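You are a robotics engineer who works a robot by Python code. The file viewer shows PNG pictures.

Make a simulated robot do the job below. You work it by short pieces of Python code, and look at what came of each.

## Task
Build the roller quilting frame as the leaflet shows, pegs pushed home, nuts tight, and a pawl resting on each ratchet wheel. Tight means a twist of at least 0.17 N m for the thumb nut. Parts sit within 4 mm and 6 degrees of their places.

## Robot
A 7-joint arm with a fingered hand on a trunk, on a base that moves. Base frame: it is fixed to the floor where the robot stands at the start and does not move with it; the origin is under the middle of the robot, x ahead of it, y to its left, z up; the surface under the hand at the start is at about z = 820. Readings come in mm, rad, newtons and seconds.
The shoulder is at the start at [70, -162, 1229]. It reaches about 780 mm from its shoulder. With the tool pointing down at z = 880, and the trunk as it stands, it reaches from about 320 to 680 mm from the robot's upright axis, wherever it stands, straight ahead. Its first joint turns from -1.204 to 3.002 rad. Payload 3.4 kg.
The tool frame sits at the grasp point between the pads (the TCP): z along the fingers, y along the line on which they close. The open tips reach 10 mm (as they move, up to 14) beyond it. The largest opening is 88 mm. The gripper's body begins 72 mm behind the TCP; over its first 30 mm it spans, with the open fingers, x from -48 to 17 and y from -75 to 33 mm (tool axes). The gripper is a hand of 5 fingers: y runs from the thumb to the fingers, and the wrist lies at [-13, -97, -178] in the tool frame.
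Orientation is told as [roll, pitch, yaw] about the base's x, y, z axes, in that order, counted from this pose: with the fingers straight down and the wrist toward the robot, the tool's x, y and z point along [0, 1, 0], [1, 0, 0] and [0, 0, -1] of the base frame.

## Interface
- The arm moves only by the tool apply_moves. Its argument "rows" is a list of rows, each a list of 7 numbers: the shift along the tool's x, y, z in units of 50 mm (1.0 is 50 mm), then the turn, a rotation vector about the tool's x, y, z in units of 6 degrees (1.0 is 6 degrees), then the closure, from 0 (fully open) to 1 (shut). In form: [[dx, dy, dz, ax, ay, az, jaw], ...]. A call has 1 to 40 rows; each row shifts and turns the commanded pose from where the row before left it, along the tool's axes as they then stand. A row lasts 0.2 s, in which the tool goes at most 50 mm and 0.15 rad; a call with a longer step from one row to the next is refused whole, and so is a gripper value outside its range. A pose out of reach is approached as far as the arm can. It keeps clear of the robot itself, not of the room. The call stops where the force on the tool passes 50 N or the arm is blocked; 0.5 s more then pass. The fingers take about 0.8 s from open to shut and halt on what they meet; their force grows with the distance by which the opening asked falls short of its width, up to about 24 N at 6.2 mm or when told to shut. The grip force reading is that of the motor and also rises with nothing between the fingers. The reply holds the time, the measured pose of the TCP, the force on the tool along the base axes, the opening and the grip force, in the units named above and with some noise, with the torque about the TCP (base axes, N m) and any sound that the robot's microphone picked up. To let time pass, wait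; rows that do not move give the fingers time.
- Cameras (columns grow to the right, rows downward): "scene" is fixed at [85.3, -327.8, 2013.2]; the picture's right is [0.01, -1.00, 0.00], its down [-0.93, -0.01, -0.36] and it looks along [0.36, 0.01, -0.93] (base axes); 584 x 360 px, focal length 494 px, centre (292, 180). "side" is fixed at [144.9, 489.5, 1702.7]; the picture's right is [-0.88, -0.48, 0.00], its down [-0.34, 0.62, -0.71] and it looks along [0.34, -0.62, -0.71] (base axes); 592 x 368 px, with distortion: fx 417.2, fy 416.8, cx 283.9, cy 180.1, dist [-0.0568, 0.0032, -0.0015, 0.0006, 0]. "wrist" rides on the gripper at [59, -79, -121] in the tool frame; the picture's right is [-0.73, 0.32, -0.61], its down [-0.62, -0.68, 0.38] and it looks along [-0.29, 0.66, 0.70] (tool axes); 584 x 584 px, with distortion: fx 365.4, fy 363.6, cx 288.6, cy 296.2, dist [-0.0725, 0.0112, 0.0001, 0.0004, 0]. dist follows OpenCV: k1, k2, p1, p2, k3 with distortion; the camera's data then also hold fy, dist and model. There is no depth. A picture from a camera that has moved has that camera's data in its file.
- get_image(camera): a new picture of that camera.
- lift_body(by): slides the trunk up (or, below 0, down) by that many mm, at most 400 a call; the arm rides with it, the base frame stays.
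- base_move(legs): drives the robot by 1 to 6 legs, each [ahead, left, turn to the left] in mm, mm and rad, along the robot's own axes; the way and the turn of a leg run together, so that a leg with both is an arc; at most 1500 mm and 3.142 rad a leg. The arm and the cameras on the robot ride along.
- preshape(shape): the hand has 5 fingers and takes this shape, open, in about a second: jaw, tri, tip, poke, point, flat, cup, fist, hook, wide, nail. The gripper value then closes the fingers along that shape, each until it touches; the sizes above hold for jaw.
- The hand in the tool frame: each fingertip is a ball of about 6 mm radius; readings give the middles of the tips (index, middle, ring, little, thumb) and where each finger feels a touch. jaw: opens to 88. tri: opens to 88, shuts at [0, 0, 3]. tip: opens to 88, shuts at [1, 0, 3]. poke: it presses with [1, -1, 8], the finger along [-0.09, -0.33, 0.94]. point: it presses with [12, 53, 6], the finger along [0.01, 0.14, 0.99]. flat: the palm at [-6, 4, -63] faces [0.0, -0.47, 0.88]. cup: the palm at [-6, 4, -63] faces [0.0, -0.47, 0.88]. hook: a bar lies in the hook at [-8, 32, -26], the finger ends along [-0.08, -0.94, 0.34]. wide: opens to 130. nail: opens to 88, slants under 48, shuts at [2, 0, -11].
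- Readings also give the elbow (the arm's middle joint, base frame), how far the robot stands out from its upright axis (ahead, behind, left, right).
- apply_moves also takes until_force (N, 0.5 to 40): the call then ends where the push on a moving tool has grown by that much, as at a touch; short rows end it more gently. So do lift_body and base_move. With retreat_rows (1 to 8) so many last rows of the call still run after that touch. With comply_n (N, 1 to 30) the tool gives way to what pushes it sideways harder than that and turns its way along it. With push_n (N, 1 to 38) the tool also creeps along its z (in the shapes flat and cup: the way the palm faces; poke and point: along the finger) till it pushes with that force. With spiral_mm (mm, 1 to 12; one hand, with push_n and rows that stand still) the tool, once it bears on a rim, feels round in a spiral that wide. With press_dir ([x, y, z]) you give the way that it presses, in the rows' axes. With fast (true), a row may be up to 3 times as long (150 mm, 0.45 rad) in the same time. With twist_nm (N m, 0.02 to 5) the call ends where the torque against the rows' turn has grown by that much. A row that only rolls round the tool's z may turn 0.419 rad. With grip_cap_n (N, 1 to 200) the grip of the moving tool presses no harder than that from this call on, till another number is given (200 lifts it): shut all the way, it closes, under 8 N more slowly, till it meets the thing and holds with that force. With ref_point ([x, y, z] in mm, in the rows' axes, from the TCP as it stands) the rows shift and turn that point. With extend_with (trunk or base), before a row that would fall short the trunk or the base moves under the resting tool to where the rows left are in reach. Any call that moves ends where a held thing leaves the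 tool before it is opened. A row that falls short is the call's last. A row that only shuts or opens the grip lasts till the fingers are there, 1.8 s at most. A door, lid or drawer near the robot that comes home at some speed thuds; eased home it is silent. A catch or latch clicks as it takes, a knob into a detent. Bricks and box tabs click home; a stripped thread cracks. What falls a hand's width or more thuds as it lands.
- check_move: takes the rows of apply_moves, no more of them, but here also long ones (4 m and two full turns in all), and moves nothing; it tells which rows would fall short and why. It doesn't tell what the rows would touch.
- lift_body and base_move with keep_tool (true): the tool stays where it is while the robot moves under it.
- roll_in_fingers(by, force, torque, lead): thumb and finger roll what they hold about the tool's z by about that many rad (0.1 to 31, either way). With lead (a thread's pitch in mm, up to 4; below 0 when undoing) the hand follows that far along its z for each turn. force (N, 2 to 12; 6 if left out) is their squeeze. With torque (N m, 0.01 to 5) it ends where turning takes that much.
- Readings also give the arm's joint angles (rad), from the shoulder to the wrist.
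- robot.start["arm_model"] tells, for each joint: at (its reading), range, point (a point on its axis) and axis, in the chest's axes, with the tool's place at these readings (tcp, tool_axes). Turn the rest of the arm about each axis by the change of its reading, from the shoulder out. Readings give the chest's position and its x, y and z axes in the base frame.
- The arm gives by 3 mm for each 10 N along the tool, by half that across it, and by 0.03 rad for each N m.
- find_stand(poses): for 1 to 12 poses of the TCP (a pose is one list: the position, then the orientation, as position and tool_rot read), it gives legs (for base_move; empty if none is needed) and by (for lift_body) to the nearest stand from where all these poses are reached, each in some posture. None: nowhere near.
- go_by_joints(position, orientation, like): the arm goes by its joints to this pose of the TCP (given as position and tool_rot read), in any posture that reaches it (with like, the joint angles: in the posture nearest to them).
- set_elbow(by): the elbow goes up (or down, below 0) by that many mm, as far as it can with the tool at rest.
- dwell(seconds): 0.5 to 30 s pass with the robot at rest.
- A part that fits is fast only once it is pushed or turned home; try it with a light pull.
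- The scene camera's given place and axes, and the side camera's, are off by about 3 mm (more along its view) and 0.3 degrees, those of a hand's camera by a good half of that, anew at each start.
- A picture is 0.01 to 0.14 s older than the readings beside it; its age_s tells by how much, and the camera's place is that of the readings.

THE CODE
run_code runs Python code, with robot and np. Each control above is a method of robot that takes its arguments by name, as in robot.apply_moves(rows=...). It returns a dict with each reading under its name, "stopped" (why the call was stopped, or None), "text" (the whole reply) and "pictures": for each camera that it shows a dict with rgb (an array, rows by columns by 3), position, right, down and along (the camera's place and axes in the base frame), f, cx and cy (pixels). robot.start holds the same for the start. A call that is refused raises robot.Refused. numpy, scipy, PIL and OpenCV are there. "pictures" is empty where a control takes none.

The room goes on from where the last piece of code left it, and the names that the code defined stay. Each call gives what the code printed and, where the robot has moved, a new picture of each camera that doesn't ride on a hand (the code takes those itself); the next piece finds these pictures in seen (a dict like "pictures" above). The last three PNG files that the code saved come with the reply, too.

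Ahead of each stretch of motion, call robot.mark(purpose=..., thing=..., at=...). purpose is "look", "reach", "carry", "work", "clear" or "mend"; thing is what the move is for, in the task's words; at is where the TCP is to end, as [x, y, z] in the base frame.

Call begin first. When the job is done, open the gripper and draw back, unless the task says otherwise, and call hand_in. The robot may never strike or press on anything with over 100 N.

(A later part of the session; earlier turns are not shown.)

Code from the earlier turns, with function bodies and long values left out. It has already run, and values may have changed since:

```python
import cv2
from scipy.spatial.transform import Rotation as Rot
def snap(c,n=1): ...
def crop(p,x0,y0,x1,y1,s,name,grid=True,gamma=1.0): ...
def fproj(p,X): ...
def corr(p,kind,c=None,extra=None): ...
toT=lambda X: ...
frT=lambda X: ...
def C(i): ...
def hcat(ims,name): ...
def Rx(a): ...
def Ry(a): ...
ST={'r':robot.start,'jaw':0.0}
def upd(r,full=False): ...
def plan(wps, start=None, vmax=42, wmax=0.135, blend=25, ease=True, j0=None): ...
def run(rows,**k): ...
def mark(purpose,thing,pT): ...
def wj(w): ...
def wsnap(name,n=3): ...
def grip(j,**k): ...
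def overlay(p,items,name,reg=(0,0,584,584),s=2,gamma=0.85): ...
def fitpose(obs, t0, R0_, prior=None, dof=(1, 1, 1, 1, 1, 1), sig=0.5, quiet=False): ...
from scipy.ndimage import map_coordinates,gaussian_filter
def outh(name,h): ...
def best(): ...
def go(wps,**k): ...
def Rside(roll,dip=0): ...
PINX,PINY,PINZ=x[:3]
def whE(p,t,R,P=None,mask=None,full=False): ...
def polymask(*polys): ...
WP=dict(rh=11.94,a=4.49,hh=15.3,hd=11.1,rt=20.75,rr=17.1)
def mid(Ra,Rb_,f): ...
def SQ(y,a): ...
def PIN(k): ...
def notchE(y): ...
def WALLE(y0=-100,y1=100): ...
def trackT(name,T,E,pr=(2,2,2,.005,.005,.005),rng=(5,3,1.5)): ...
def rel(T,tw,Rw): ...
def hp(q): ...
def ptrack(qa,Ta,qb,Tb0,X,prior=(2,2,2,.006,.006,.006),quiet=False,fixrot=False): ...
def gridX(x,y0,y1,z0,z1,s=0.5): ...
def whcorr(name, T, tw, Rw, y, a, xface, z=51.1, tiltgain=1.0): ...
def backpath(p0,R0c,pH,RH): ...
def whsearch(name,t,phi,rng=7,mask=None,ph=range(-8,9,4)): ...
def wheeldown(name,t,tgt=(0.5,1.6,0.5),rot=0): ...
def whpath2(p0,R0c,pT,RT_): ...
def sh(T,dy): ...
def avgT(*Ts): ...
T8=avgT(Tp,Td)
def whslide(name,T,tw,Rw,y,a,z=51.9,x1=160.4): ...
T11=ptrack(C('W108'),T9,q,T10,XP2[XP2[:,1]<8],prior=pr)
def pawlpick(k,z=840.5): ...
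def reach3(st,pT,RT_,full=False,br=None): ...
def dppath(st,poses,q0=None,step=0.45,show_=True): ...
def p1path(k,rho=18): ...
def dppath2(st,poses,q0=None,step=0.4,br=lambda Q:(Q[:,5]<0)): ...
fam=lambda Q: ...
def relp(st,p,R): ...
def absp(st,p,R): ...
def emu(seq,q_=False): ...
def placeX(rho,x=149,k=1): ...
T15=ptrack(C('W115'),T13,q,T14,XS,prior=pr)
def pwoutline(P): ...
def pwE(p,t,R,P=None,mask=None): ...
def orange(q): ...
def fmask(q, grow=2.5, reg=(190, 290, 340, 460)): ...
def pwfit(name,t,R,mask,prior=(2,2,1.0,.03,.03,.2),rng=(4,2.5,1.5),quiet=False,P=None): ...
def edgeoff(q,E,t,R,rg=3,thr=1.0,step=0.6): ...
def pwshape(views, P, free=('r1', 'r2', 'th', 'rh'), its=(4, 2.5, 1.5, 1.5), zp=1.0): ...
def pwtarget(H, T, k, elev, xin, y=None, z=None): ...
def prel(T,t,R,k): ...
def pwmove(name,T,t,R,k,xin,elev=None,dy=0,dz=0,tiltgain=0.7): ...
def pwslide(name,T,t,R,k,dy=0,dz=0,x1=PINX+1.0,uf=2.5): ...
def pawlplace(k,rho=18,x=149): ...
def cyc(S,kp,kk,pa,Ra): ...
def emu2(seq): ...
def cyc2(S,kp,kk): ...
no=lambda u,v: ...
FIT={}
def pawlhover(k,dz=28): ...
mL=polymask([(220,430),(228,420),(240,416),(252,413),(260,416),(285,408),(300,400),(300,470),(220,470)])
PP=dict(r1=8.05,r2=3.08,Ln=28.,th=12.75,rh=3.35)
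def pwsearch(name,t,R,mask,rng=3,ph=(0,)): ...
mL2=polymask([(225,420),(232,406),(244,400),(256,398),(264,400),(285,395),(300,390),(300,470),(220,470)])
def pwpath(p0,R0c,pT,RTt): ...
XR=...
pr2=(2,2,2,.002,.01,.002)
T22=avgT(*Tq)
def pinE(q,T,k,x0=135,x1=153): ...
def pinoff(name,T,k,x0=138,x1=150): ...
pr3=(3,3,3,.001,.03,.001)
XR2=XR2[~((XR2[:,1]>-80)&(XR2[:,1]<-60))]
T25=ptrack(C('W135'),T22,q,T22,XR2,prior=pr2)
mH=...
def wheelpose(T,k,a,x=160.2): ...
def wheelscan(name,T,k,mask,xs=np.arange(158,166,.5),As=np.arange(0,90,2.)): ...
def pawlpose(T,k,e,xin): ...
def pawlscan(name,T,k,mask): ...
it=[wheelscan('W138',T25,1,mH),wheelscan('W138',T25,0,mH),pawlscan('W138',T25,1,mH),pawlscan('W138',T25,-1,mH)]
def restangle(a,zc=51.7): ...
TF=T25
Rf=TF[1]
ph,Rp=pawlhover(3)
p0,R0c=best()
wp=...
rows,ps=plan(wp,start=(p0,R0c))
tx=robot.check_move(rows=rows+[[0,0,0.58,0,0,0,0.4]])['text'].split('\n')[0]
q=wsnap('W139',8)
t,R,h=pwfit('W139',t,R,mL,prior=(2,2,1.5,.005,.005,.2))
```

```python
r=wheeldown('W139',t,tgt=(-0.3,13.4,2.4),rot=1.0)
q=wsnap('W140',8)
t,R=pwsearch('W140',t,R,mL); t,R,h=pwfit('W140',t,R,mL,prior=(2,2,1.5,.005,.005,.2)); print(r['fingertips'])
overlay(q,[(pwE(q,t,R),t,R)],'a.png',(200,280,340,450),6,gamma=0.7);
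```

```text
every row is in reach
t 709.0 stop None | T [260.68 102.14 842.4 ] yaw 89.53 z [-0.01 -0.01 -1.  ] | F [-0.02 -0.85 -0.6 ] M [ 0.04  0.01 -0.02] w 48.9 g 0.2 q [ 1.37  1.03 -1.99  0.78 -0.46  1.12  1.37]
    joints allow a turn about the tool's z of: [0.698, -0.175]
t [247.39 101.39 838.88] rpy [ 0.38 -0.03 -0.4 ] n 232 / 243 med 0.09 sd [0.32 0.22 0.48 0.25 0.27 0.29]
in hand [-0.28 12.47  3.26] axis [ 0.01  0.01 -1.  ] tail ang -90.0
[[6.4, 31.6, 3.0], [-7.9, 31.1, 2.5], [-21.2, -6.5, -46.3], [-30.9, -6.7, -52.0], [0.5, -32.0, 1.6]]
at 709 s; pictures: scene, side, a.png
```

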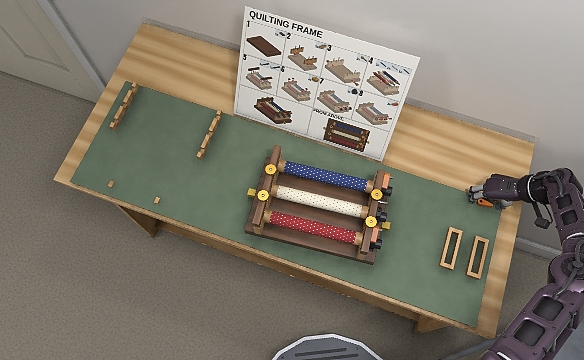

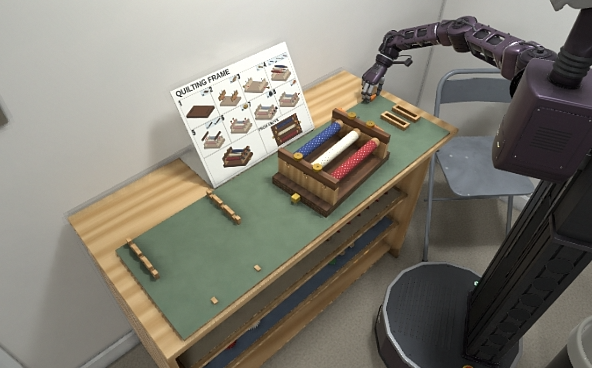

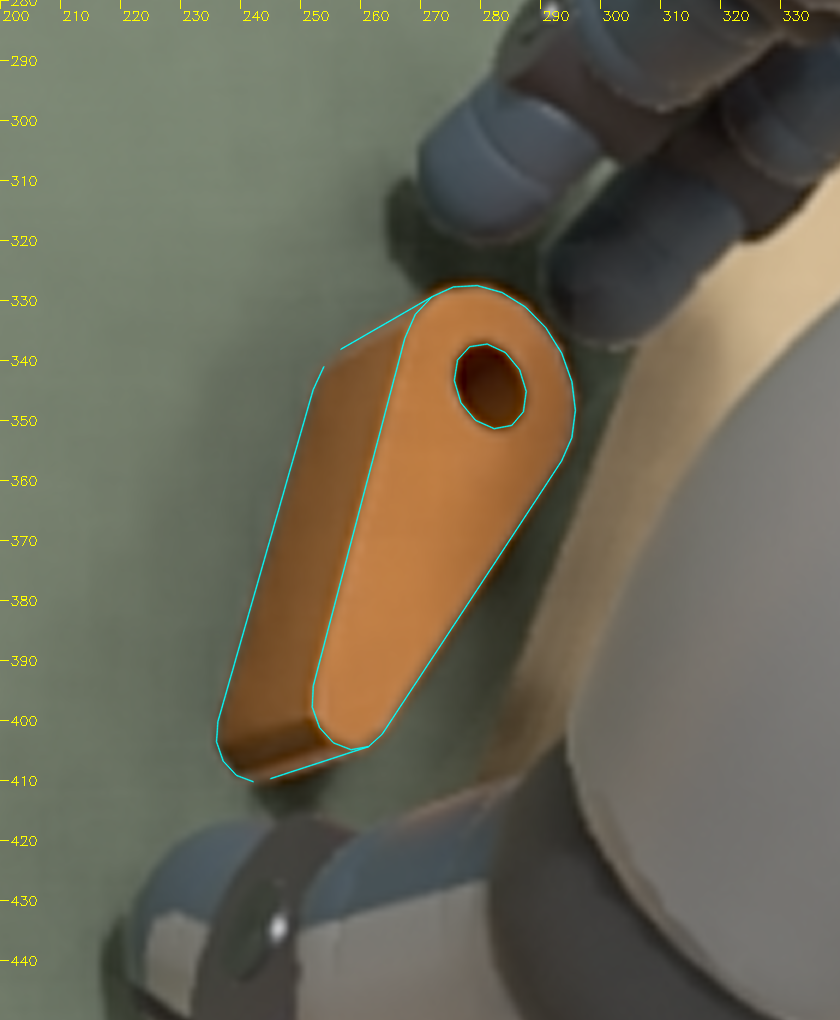

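```python
r=robot.apply_moves(rows=[[0,-0.008,0.014,0,0,0,wj(46)],[0,0,0,0,0,0,1.0],[0,0,0,0,0,0,1.0],[0,0,0,0,0,0,1.0]],grip_cap_n=7); ST['jaw']=1; upd(r); print(r['fingertips'])
q=wsnap('W141',8)
t,R=pwsearch('W141',t,R,mL2,ph=(-6,-3,0,3,6)); t,R,H=pwfit('W141',t,R,mL2,prior=(2,2,0.7,.015,.015,.2))
overlay(q,[(pwE(q,t,R,mask=mL2),t,R)],'a.png',(200,280,340,450),6,gamma=0.7);
```

```text
t 710.8 stop None | T [262.19 102.98 842.6 ] yaw 89.42 z [-0.01 -0.01 -1.  ] | F [ 0.54 -0.34 -0.4 ] M [-0.03 -0.03  0.02] w 32.4 g 4.9 q [ 1.36  1.03 -1.99  0.76 -0.46  1.12  1.36]
    mean force: [-0.21, 0.08, 0.08]
    touch: [[4.6, 19.3, 3.9], [-3.3, 17.7, 3.3], -, -, [2.0, -18.8, 3.0]]
    joints allow a turn about the tool's z of: [0.698, -0.175]
[[7.2, 22.9, 3.0], [-6.9, 21.1, 3.3], [-20.7, -5.7, -50.8], [-30.0, -7.0, -54.6], [-0.1, -23.4, 3.1]]
t [248.37 101.5  838.68] rpy [ 1.36  0.41 -1.54] n 205 / 207 med 0.07 sd [0.35 0.2  0.46 0.45 0.74 0.41]
in hand [ 0.47 12.72  2.57] axis [ 0.03  0.   -1.  ] tail ang -88.9
at 712 s; pictures: scene, side, a.png
```

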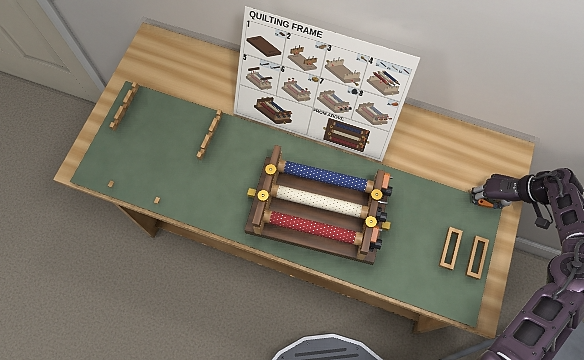

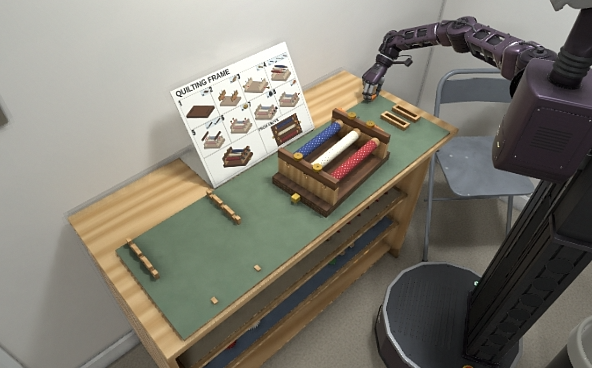

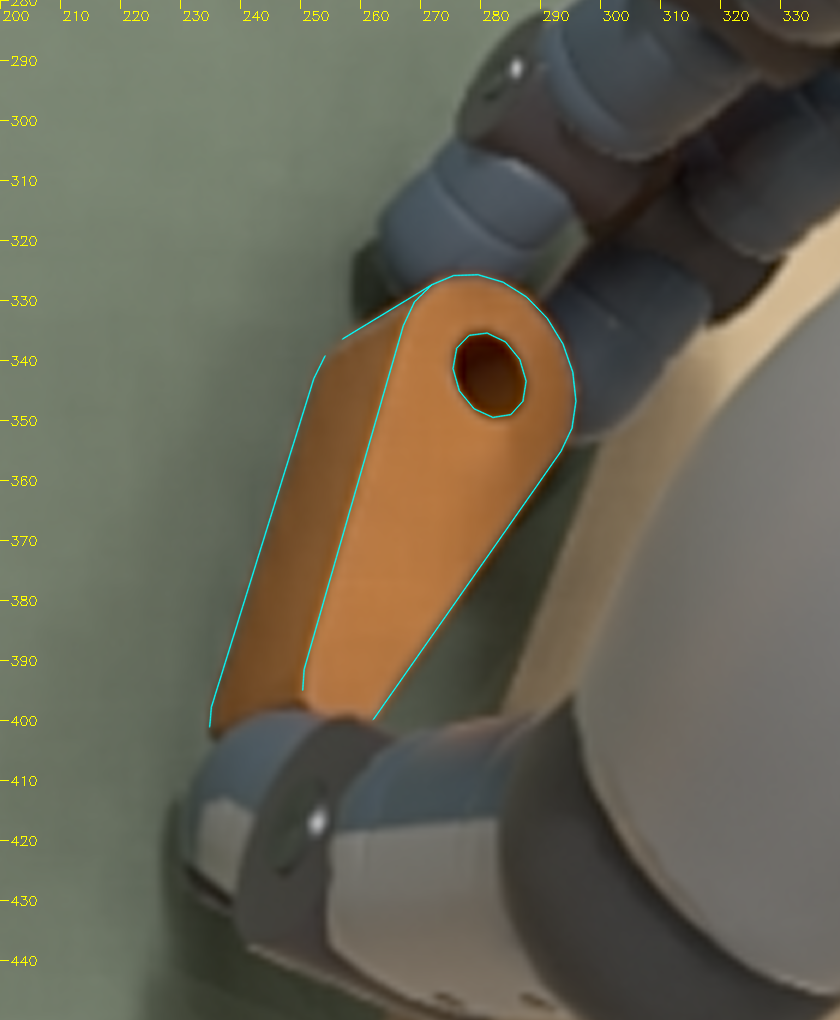

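```python
pT,RTt=pwtarget(H,TF,0,14,PINX+13)
mark('carry','pawl',pT+Rf@[-35,0,0])
r=run([[0,0,-0.1,0,0,0,1.0],[0,0,-0.14,0,0,0,1.0]]); print(r['fingertips'])
q=wsnap('W142',8)
t,R=pwsearch('W142',*outh('W142',H),mL2,rng=1.5,ph=(-4,-2,0,2,4)); t,R,H=pwfit('W142',t,R,mL2,prior=(1,1,0.6,.03,.03,.2))
overlay(q,[(pwE(q,t,R,mask=mL2),t,R)],'a.png',(200,280,340,450),6,gamma=0.7);
```

```text
t 712.9 stop None | T [262.01 101.65 852.6 ] yaw 89.53 z [-0.01 -0.01 -1.  ] | F [-0.22 -0.29 -0.3 ] M [ 0.   -0.01 -0.01] w 32.4 g 5.2 q [ 1.4   1.05 -2.    0.81 -0.48  1.12  1.39]
    touch: [[4.9, 19.3, 3.1], [-5.0, 18.8, 2.8], -, -, [2.2, -19.3, 3.5]]
    joints allow a turn about the tool's z of: [0.698, -0.175]
[[7.2, 22.9, 3.0], [-6.9, 21.1, 3.3], [-20.6, -4.3, -52.9], [-30.9, -5.3, -57.8], [-0.1, -23.4, 3.1]]
t [248.7  101.57 850.46] rpy [ 1.1   0.5  -1.47] n 207 / 207 med 0.08 sd [0.32 0.19 0.43 0.5  1.08 0.53]
in hand [ 0.5  12.7   2.59] axis [ 0.03 -0.   -1.  ] tail ang -88.9
at 713 s; pictures: scene, side, a.png
```

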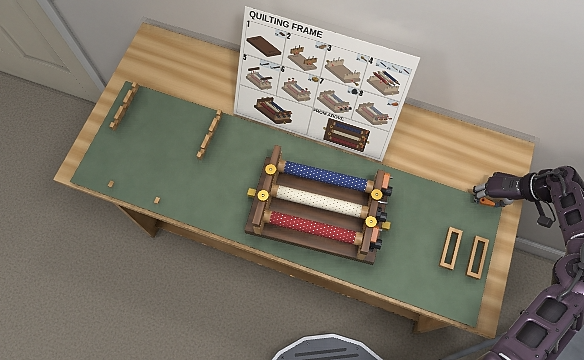

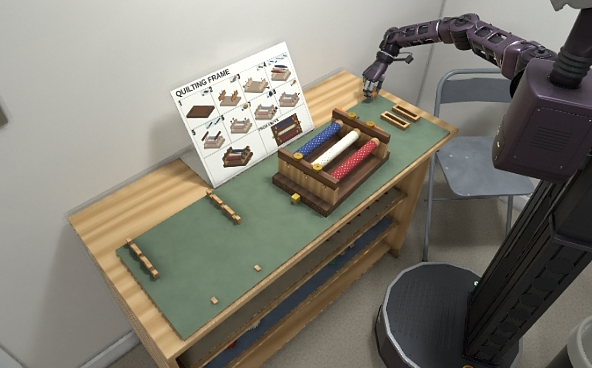

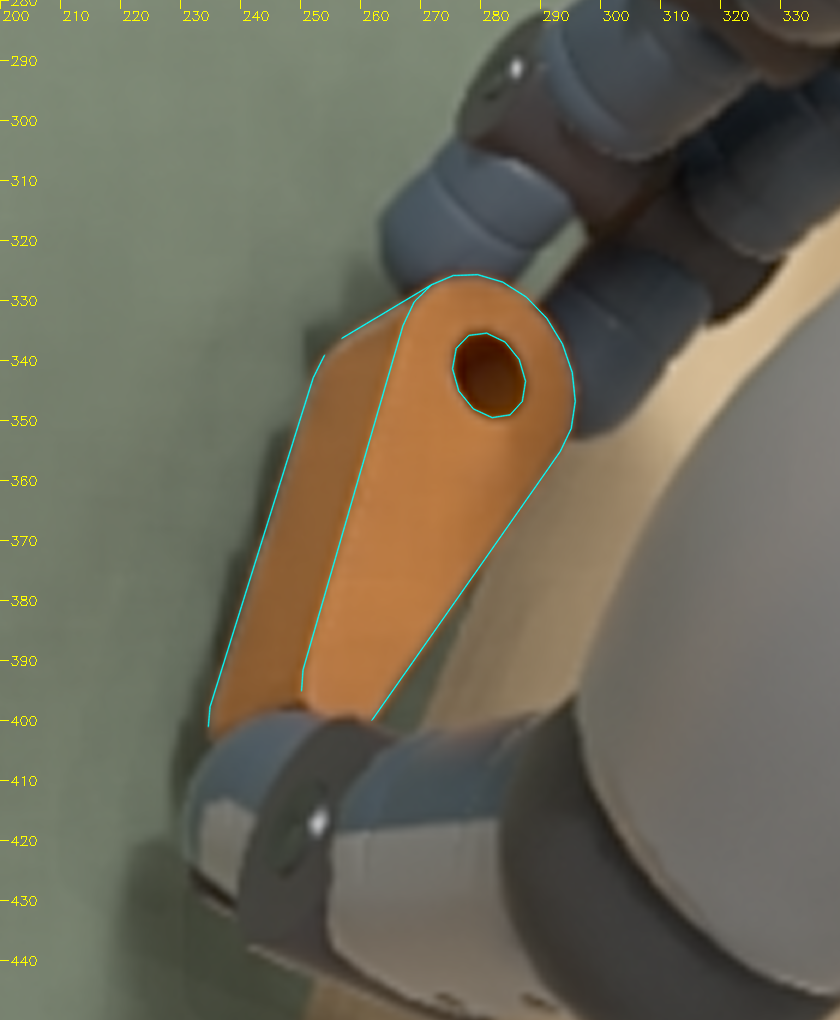

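```python
pT,RTt=pwtarget(H,TF,0,14,PINX+13); print(pT,Rot.from_matrix(Rside(0).T@RTt).as_rotvec(degrees=True),'wrist',pT+RTt@[-13,-97,-178])
p0,R0c=best()
wp=[(p0+[0,0,20],None,None),(p0+0.15*(pT-p0)+[0,0,60],mid(R0c,RTt,0.1),None),(pT+Rf@[55,5,8],mid(R0c,RTt,0.93),None),(pT+Rf@[15,0,0],RTt,None),(pT,None,None)]
rows,ps=plan(wp,start=(p0,R0c),blend=20)
print(min((p_+R_@[-13,-97,-178])[2] for p_,R_,_ in ps))
tx=robot.check_move(rows=rows+[[0,0,0.74,0,0,0,1]])['text'].split('\n')[0]; print(len(rows),tx); assert 'every row' in tx
r=run(rows); print(toT(r['elbow']),r['fingertips'])
q=wsnap('W143',8)
t,R=pwsearch('W143',*outh('W143',H),mL2,rng=1.5,ph=(-6,-4,-2,0,2,4,6)); t,R,H=pwfit('W143',t,R,mL2,prior=(1,1,0.6,.03,.03,.2))
overlay(q,[(WALLE(),*TF),(PIN(0),*TF),(PIN(1),*TF),(PIN(-1),*TF),(pwE(q,t,R,mask=mL2),t,R,(255,0,255))],'a.png',(120,200,400,584),3.5,gamma=0.7);
```

```text
[ 48.66 -26.27 931.62] [-0.07  0.66 13.39] wrist [ 235.21 -106.27  939.42]
939.4234137123341
19 every row is in reach
t 717.9 stop None | T [ 47.69 -26.14 930.4 ] yaw 5.54 z [-0.99 -0.1   0.01] | F [ 0.19 -0.25 -0.5 ] M [-0.03 -0.   -0.03] w 31.7 g 4.5 q [ 0.97  1.27 -1.75  1.96  1.63  0.54  1.28]
    touch: [[4.5, 19.0, 3.2], [-4.7, 17.9, 3.6], -, -, [1.8, -17.6, 3.0]]
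    joints allow a turn about the tool's z of: [2.443, -1.571]
[ 423.56 -180.99 1098.8 ] [[7.1, 23.4, 4.3], [-7.0, 20.9, 3.7], [-20.6, -4.1, -54.0], [-30.6, -3.1, -58.4], [0.2, -22.6, 1.8]]
t [ 42.54 -11.92 927.27] rpy [-92.8  -16.81 -82.03] n 191 / 211 med 0.16 sd [0.36 0.22 0.44 0.52 0.95 0.57]
in hand [ 0.27 13.21  3.38] axis [-0.03  0.04 -1.  ] tail ang -86.5
at 718 s; pictures: scene, side, a.png
```

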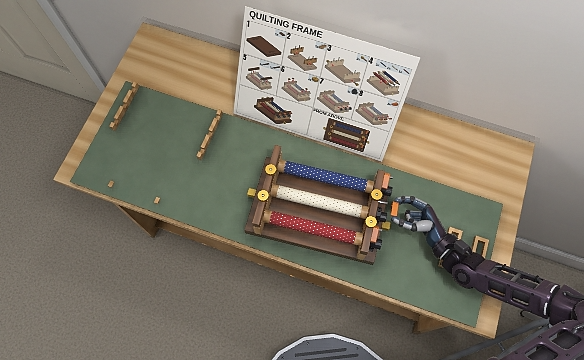

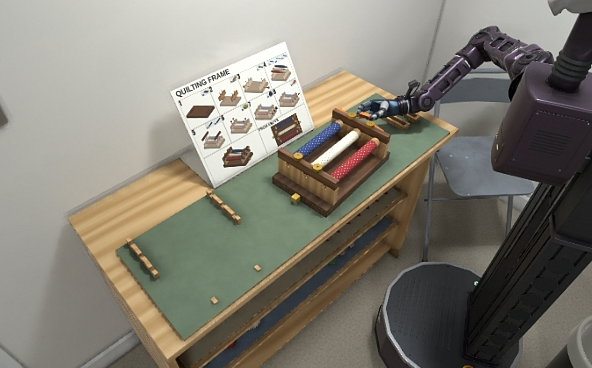

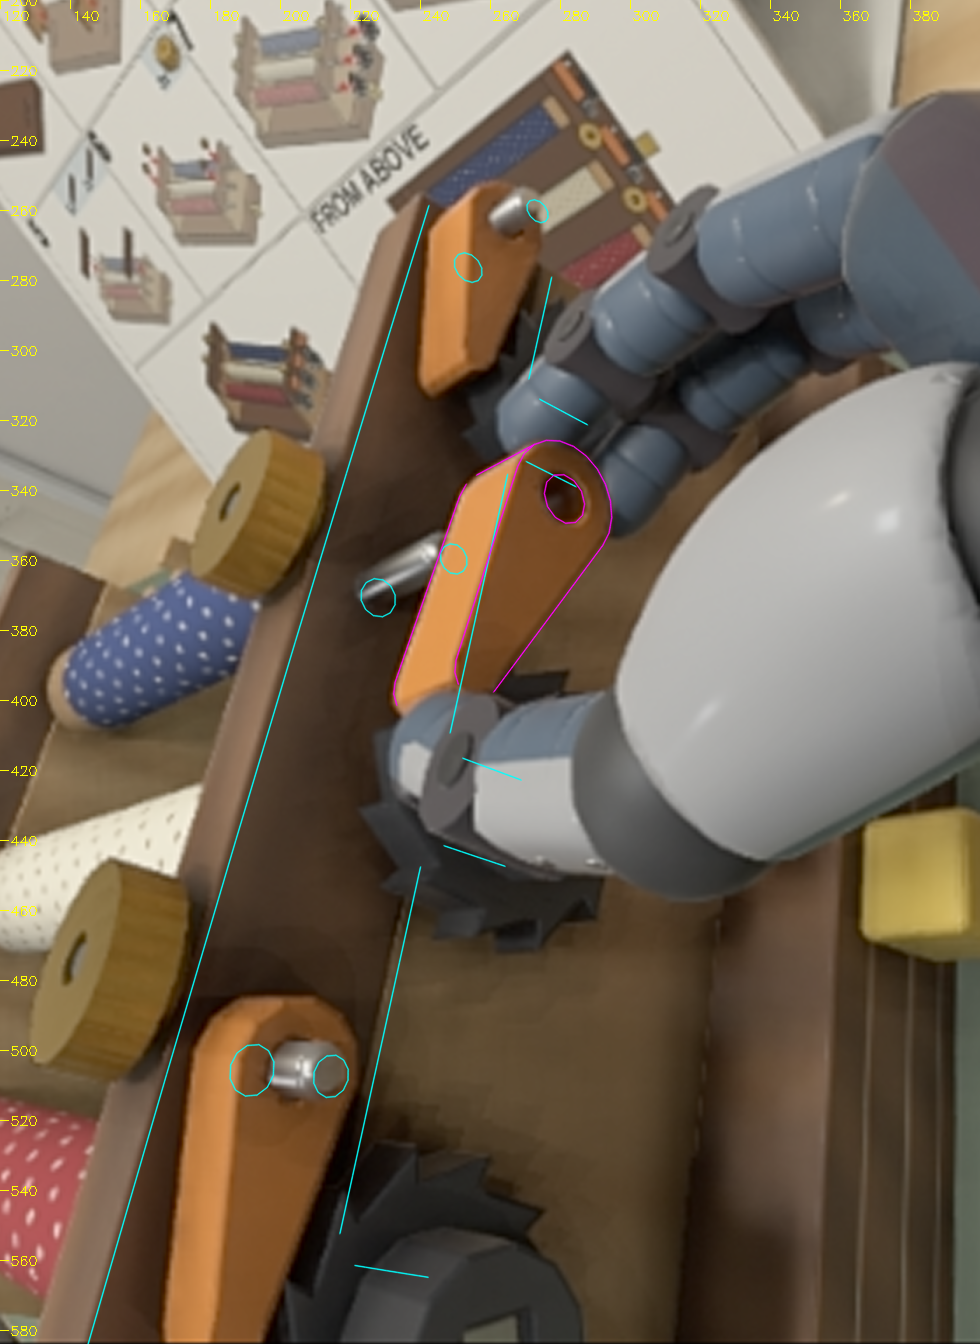

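```python
Ti=fitpose([(q,(133,100.5,88),(241,257)),(q,(PINX,PINY-66.15,PINZ),(214,506)),(q,(PINX,PINY+66.15,PINZ),(269.5,257.5)),(q,(133,PINY,PINZ),(226,367.5))],*TF,prior=(4,4,4,.002,.005,.002))
XM=np.vstack([gridX(133,-75,-46,85.5,89.5),gridX(133,-22,20,85,89.5),gridX(133,46,101,86,89.5),gridX(133,22,29,74,81),gridX(155.4,-43.5,-37,74,80.5,.3),gridX(133,-29,-20,57,63),gridX(133,-60,-25,-1,5)])
XM2=np.vstack([XM,gridX(155.4,88.5,95.5,74,80.5,.3)])
Tq=[ptrack(C(nm),T,q,Ti,X,prior=pr2) for nm,T,X in [('W110',T11,XM),('W107',T8,XM),('W138',T25,XM2[XM2[:,2]>10])]]
for T in Tq: prel(T,t,R,0)
T26=avgT(*Tq)
a=overlay(q,[(WALLE(),*T26),(PIN(0),*T26),(pwE(q,t,R,mask=mL2),t,R,(255,0,255))],None,(205,315,305,415),9,gamma=0.7)
b=overlay(q,[(WALLE(),*T26),(PIN(-1),*T26)],None,(170,480,230,530),9,gamma=0.7); c=overlay(q,[(WALLE(),*T26),(PIN(1),*T26)],None,(230,240,290,290),9,gamma=0.7); hcat([a,np.vstack([c,b])],'a.png')
```

```text
t [-131.3   -57.65  850.9 ] rot [-0.29 -0.83  5.76] res [-0.1 -1.1 -1.3 -0.3  2.3  0.3  0.3  1.1]
shift [-0.72  0.09 -0.2 ] rot [-0.08 -0.24  0.21] corr 0.83 n 3626
shift [-0.26  0.22  0.05] rot [-0.05  0.16  0.08] corr 0.86 n 3626
shift [-1.88  0.38 -0.9 ] rot [-0.08 -0.66 -0.05] corr 0.87 n 3314
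inner face hole [166.78   1.31  -2.3 ] tilt y,z [ 1.21 -3.71] elev 16.3
inner face hole [166.17   1.27  -2.38] tilt y,z [ 1.33 -3.32] elev 16.4
inner face hole [167.7    1.2   -1.82] tilt y,z [ 1.47 -4.12] elev 16.3
at 718 s; pictures: a.png
```

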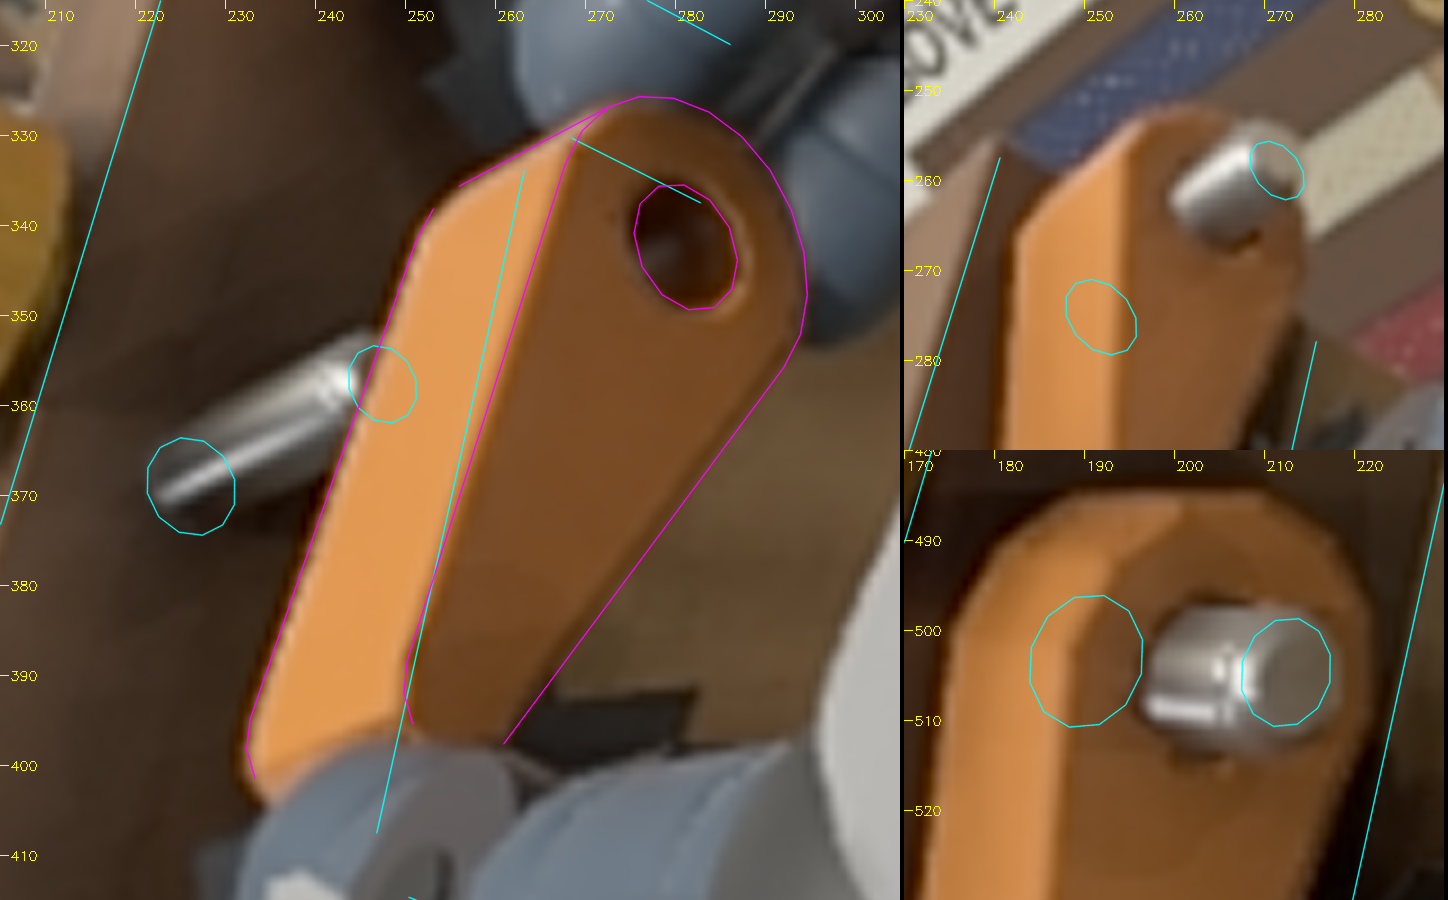

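```python
st,p1,R1=pwmove('W143',T26,t,R,0,PINX+2.7,dy=0.8,dz=-0.2,tiltgain=0.45)
rows,_=plan([(p1,R1,None)],start=st,vmax=3.5,wmax=0.02)
r=run(rows,until_force=2.0)
q=wsnap('W144',8)
t,R=pwsearch('W144',*outh('W144',H),mL2,rng=1,ph=(-2,0,2,4)); t,R,H=pwfit('W144',t,R,mL2,prior=(1,1,0.6,.03,.03,.2))
XM3=XM2[~((XM2[:,1]>21)&(XM2[:,1]<30))]
Tq=[ptrack(C(nm),T,q,T26,X,prior=pr2) for nm,T,X in [('W143',T26,XM3),('W110',T11,XM),('W138',T25,XM2[XM2[:,2]>10])]]
for T in Tq: prel(T,t,R,0)
T27=avgT(*Tq)
overlay(q,[(WALLE(),*T27),(PIN(0),*T27),(pwE(q,t,R,mask=mL2),t,R,(255,0,255))],'a.png',(205,315,305,415),9,gamma=0.7);
```

```text
t 719.1 stop None | T [ 39.88 -26.51 933.5 ] yaw 4.68 z [-1.   -0.09 -0.02] | F [-0.25  0.12  0.6 ] M [-0.02 -0.01  0.  ] w 31.7 g 4.9 q [ 0.98  1.26 -1.74  1.99  1.75  0.52  1.15]
    touch: [[5.9, 18.1, 3.2], [-3.8, 18.4, 4.2], -, -, [2.5, -18.0, 3.2]]
    joints allow a turn about the tool's z of: [2.443, -1.571]
t [ 33.47 -14.07 928.81] rpy [-91.49 -16.55 -83.03] n 174 / 211 med 0.13 sd [0.39 0.22 0.45 0.51 0.97 0.58]
in hand [ 0.08 13.47  3.77] axis [-0.04  0.04 -1.  ] tail ang -86.5
shift [-0.8  -1.4  -0.18] rot [ 0.04 -0.13 -0.06] corr 0.97 n 3959
shift [ 0.4  -1.66  0.43] rot [-0.04  0.16  0.13] corr 0.82 n 3627
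shift [-1.42 -1.29 -0.62] rot [-0.03 -0.68  0.01] corr 0.85 n 3315
inner face hole [158.45   1.59  -0.63] tilt y,z [ 0.78 -2.61] elev 16.1
inner face hole [157.3    1.77  -1.11] tilt y,z [ 0.59 -2.31] elev 16.1
inner face hole [159.02   1.46  -0.34] tilt y,z [ 0.72 -3.14] elev 16.0
at 719 s; pictures: scene, side, a.png
```

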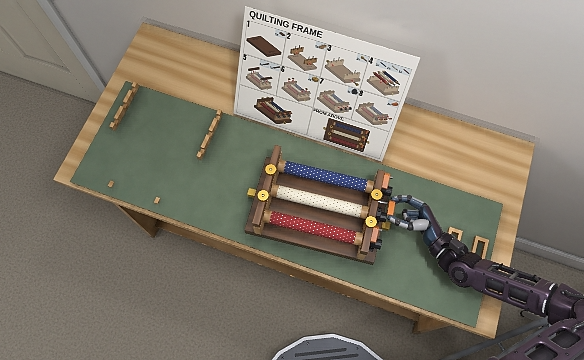

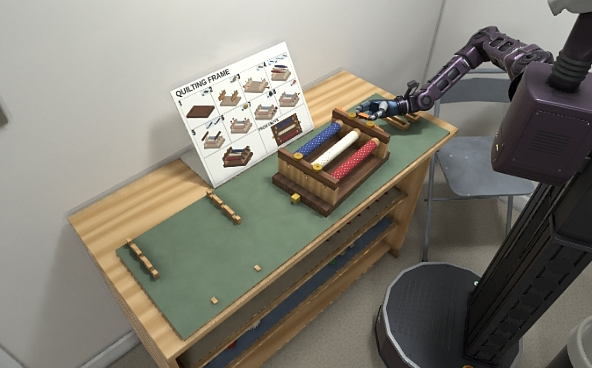

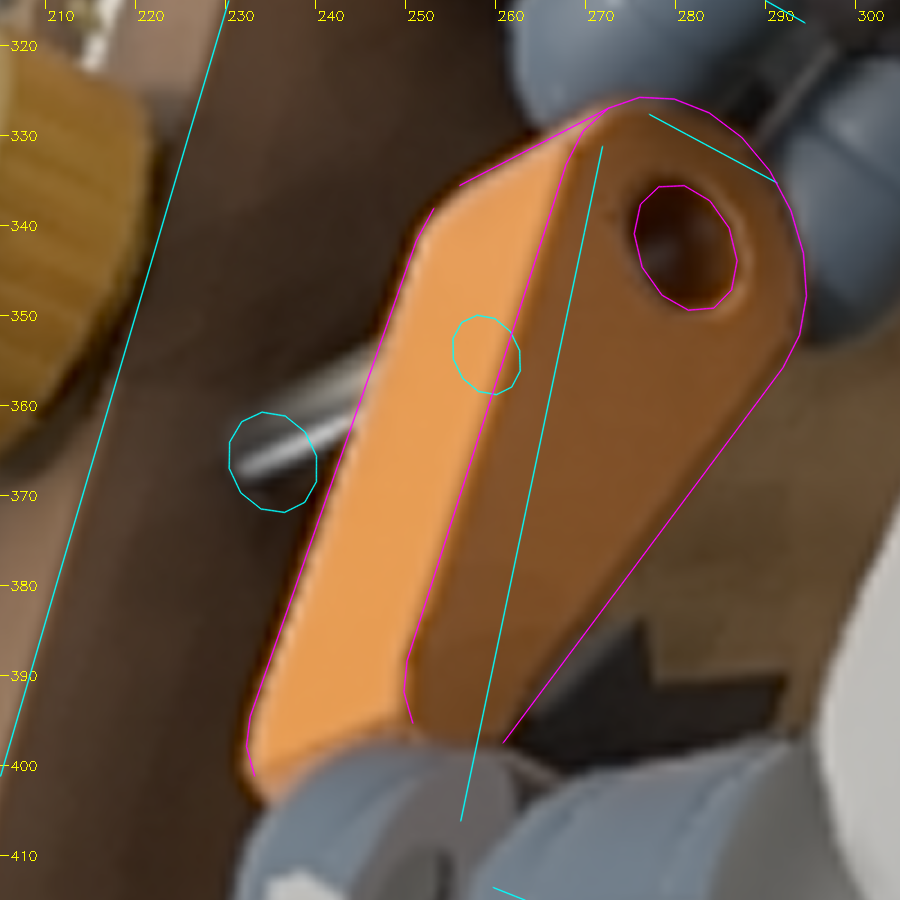

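```python
st,p1,R1=pwmove('W144',T27,t,R,0,PINX+0.9,dy=0.9,dz=-0.25,tiltgain=0.2); Rf=T27[1]
rows,_=plan([(p1,R1,None)],start=st,vmax=1.0,wmax=0.012,ease=False)
rows+=plan([(p1+Rf@[-5,0,0],None,None)],start=(p1,R1),vmax=1.5,ease=False)[0]
rows+=plan([(p1+Rf@[-19.5,0,0],None,None)],start=(p1+Rf@[-5,0,0],R1),vmax=3.5,ease=False)[0]
rows+=plan([(p1+Rf@[-24,0,0],None,None)],start=(p1+Rf@[-19.5,0,0],R1),vmax=1.2,ease=False)[0]
r=run(rows,until_force=2.0)
q=wsnap('W145',8)
t,R=pwsearch('W145',*outh('W145',H),mL2,rng=1.5,ph=(-4,-2,0,2,4)); t,R,H=pwfit('W145',t,R,mL2,prior=(1,1,0.6,.03,.03,.2))
T28=ptrack(C('W144'),T27,q,T27,XM3,prior=pr3); prel(T28,t,R,0)
overlay(q,[(WALLE(),*T28),(PIN(0),*T28),(pwE(q,t,R,mask=mL2),t,R,(255,0,255))],'a.png',(170,220,370,520),4,gamma=0.7);
```

```text
t 722.8 stop None | T [ 15.24 -31.43 932.7 ] yaw 4.62 z [-1.   -0.09 -0.03] | F [ 1.84 -0.11 -0.5 ] M [0.03 0.01 0.  ] w 31.8 g 5.7 q [ 0.99  1.2  -1.74  2.    1.91  0.53  0.99]
    touch: [[4.6, 19.3, 3.6], [-4.3, 17.4, 3.1], -, -, [2.0, -17.9, 2.1]]
    joints allow a turn about the tool's z of: [2.443, -1.745]
t [  7.71 -17.7  928.79] rpy [-93.2  -17.03 -84.13] n 197 / 211 med 0.15 sd [0.34 0.23 0.44 0.54 1.   0.62]
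in hand [-0.79 13.77  4.3 ] axis [-0.08  0.02 -1.  ] tail ang -85.9
shift [-0.42 -0.08  0.56] rot [ 0.07 -0.48 -0.05] corr 0.76 n 3810
inner face hole [132.78   1.07  -0.28] tilt y,z [-0.85 -4.82] elev 16.6
at 723 s; pictures: scene, side, a.png
```

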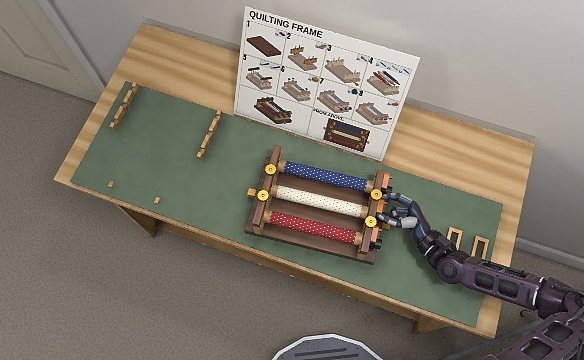

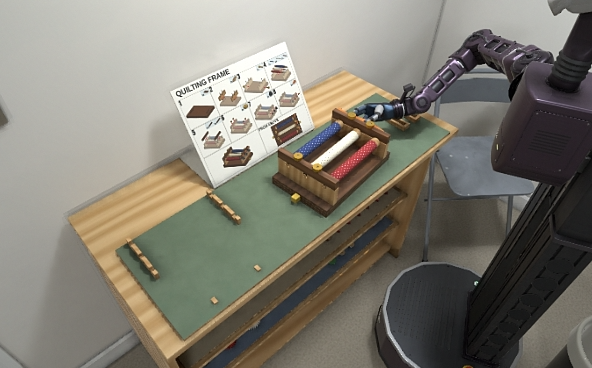

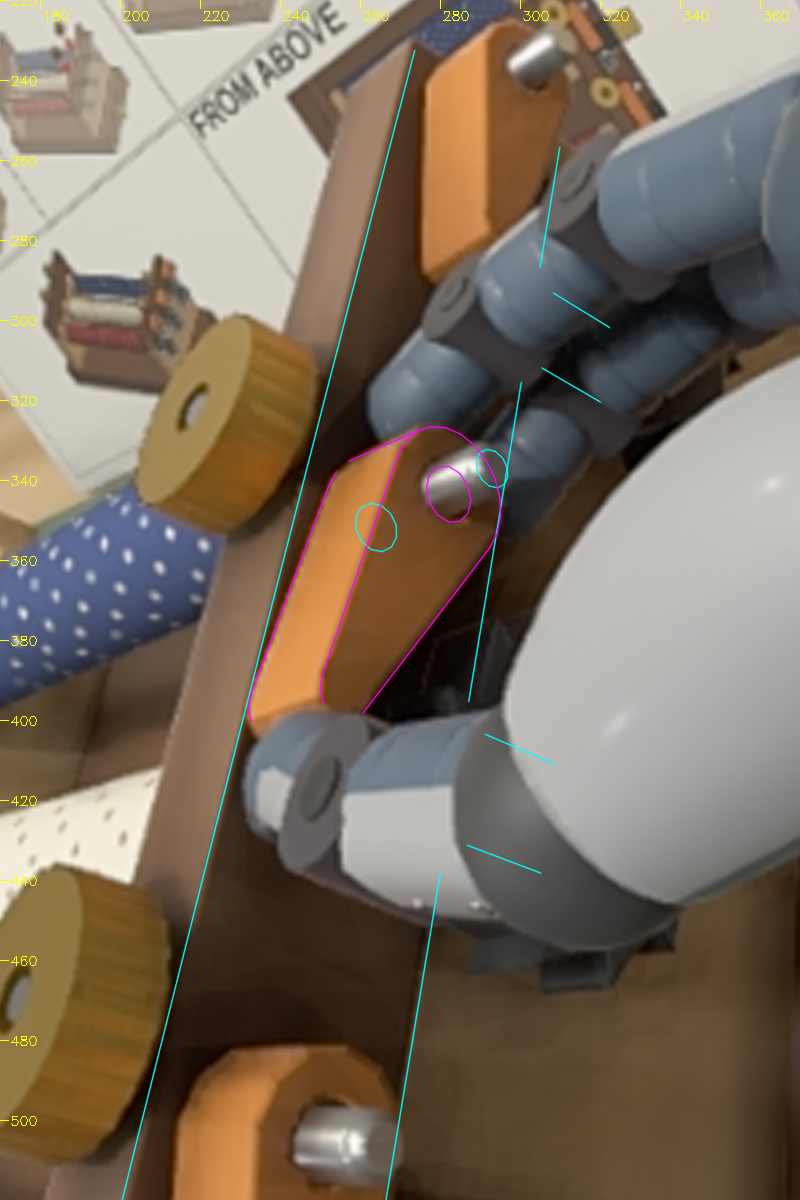

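```python
p0,R0c=best()
pE=TF[0]+TF[1]@[250,-60,75]
mark('clear','pawl',pE)
r=grip(wj(45))
r=go([(p0+Rf@[30,0,2],R0c,wj(47))],vmax=14,until_force=4,ease=False)
if not r['stopped']:
    r=go([(p0+Rf@[60,-8,2],R0c,None),(pE,Rside(20),wj(60))],vmax=30)
q=wsnap('W146',10)
crop(q,80,130,340,520,3.6,'a.png',gamma=0.7);
```

```text
t 724.2 stop None | T [ 14.26 -31.66 933.5 ] yaw 4.56 z [-1.   -0.09 -0.03] | F [ 0.15 -1.96  0.6 ] M [-0.02 -0.01 -0.01] w 45.1 g 0.2 q [ 0.99  1.2  -1.74  2.    1.92  0.53  0.98]
    mean force: [-1.07, -0.8, 0.66]
    touch: [-, [-10.0, 47.3, -14.8], -, -, -]
    joints allow a turn about the tool's z of: [2.443, -1.745]
t 726.0 stop None | T [ 44.23 -28.08 935.9 ] yaw 4.68 z [-1.   -0.09 -0.03] | F [-0.45  0.69  0.  ] M [0.01 0.01 0.01] w 47.0 g 0.0 q [ 0.96  1.28 -1.72  2.    1.75  0.5   1.15]
    joints allow a turn about the tool's z of: [2.443, -1.571]
t 727.7 stop None | T [120.87 -92.8  929.  ] yaw 5.02 z [-1.   -0.09 -0.  ] | F [ 0.38 -0.5   0.4 ] M [-0.01  0.03  0.  ] w 59.3 g 0.0 q [ 0.83  1.53 -1.79  2.15  1.44  0.59  1.44]
    joints allow a turn about the tool's z of: [0.349, -1.571]
at 728 s; pictures: scene, side, a.png
```

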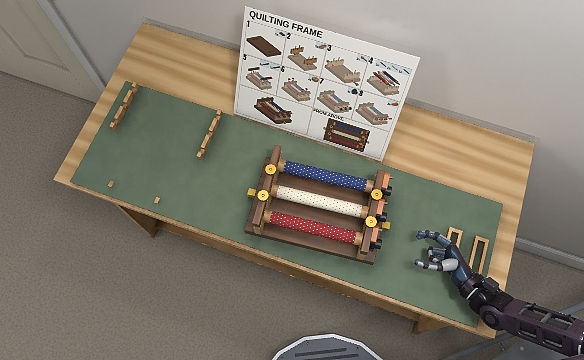

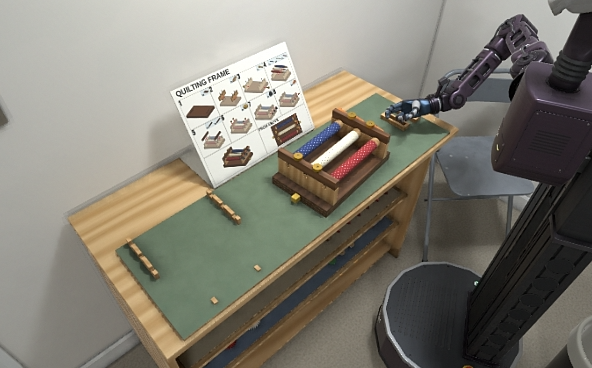

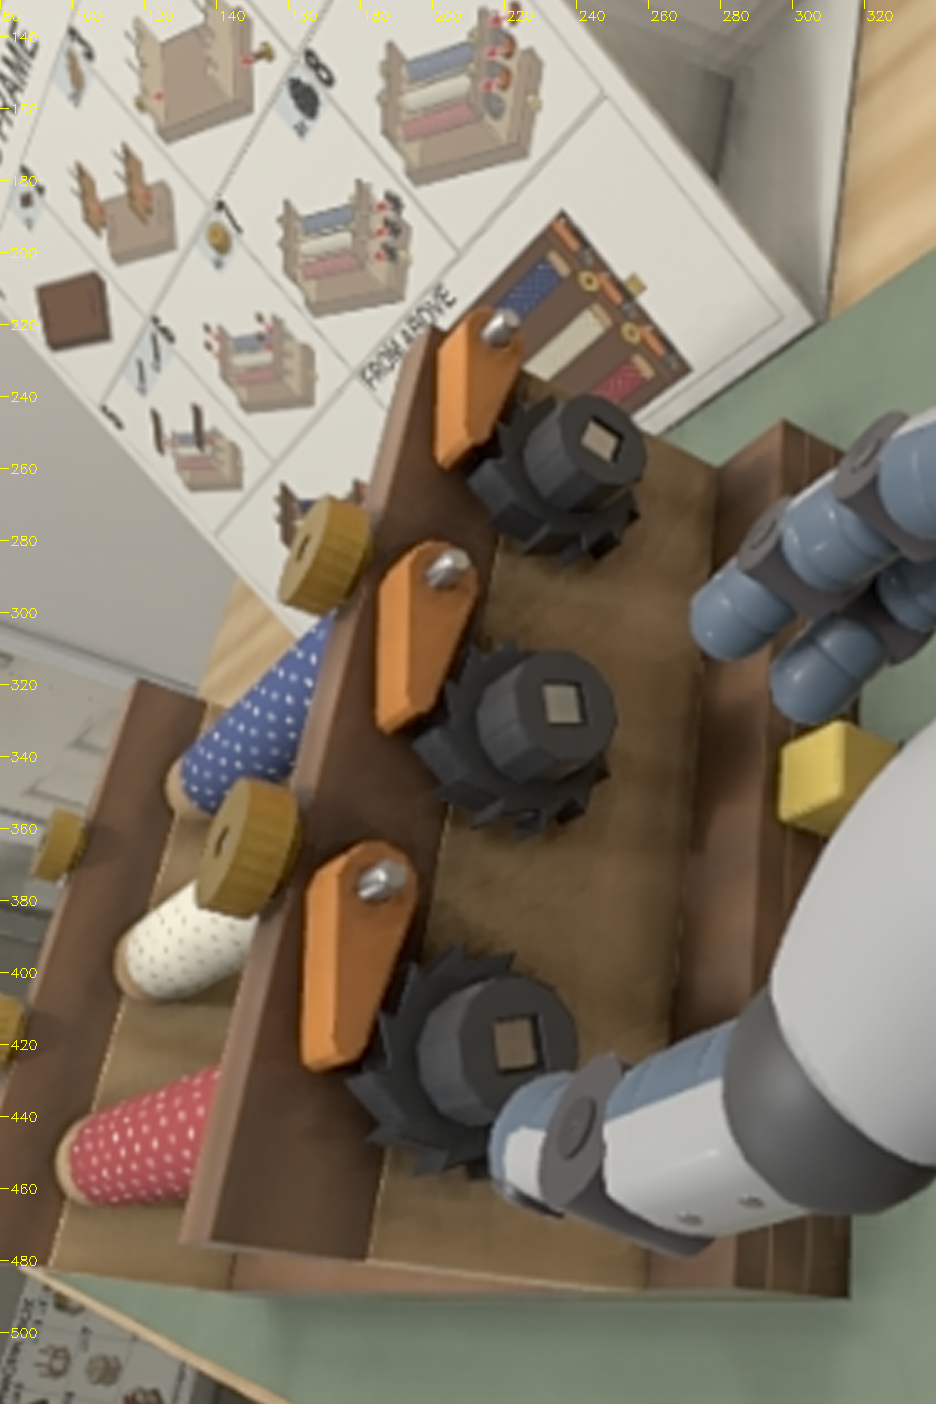

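```python
q=C('W146')
Ti=fitpose([(q,(133,100.5,88),(200.5,221)),(q,(133,-100.5,88),(138,475.5)),(q,(133,-100.5,60),(181.5,480)),(q,(PINX,PINY-66.15,PINZ),(189,374)),(q,(PINX,PINY,PINZ),(207,287))],*TF,prior=(4,4,4,.002,.008,.002))
XF=np.vstack([gridX(133,-101,-45,85,89.5),gridX(133,-22,20,85.5,89.5),gridX(133,46,90,86,89.5),gridX(133,-102.5,-97.5,3,88),gridX(133,-100,-90,57,63),gridX(133,-34,-24,57,63),gridX(155.4,22.5,29,74,80.5,.3),gridX(155.4,-43.5,-37,74,80.5,.3)])
T29=ptrack(C('W117'),T15,q,Ti,XF,prior=pr2); print(T29[0],Rot.from_matrix(T29[1]).as_euler('xyz',degrees=True))
mF=polymask([(216,450),(220,435),(232,428),(250,422),(285,410),(300,400),(300,490),(240,470),(220,462)])
it=[wheelscan('W146',T29,k,mF) for k in (1,0,-1)]+[pawlscan('W146',T29,k,mF) for k in (1,0,-1)]
a=overlay(q,it,None,(150,205,270,470),4.5,gamma=0.6); b=crop(q,150,205,270,470,4.5,None,gamma=0.55); hcat([a,b],'a.png')
sc=corr(snap('scene',12),'scene'); sd=corr(snap('side',12),'side')
hcat([crop(sc,235,135,405,275,6,None),crop(sd,262,98,402,225,6.6,None)],'b.png')
```

```text
t [-131.76  -59.65  850.79] rot [-0.34 -0.83  5.66] res [-0.   0.4 -0.9 -0.7  0.2  1.   0.  -0.3  0.4 -0. ]
shift [-0.14  0.44  0.14] rot [-0.16  0.53  0.17] corr 0.88 n 5444
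[-132.69  -59.84  852.13] [-0.48 -0.27  5.84]
wheel 1 disc face x 135.6 roll 14.0 score 3.64
wheel 0 disc face x 135.1 roll 18.0 score 3.53
wheel -1 disc face x 136.6 roll 20.0 score 3.68
pawl 1 inner x 135.5 elev 2.0 score 5.36
pawl 0 inner x 135.0 elev -0.5 score 5.69
pawl -1 inner x 134.5 elev -2.0 score 5.89
at 728 s; pictures: a.png, b.png
```

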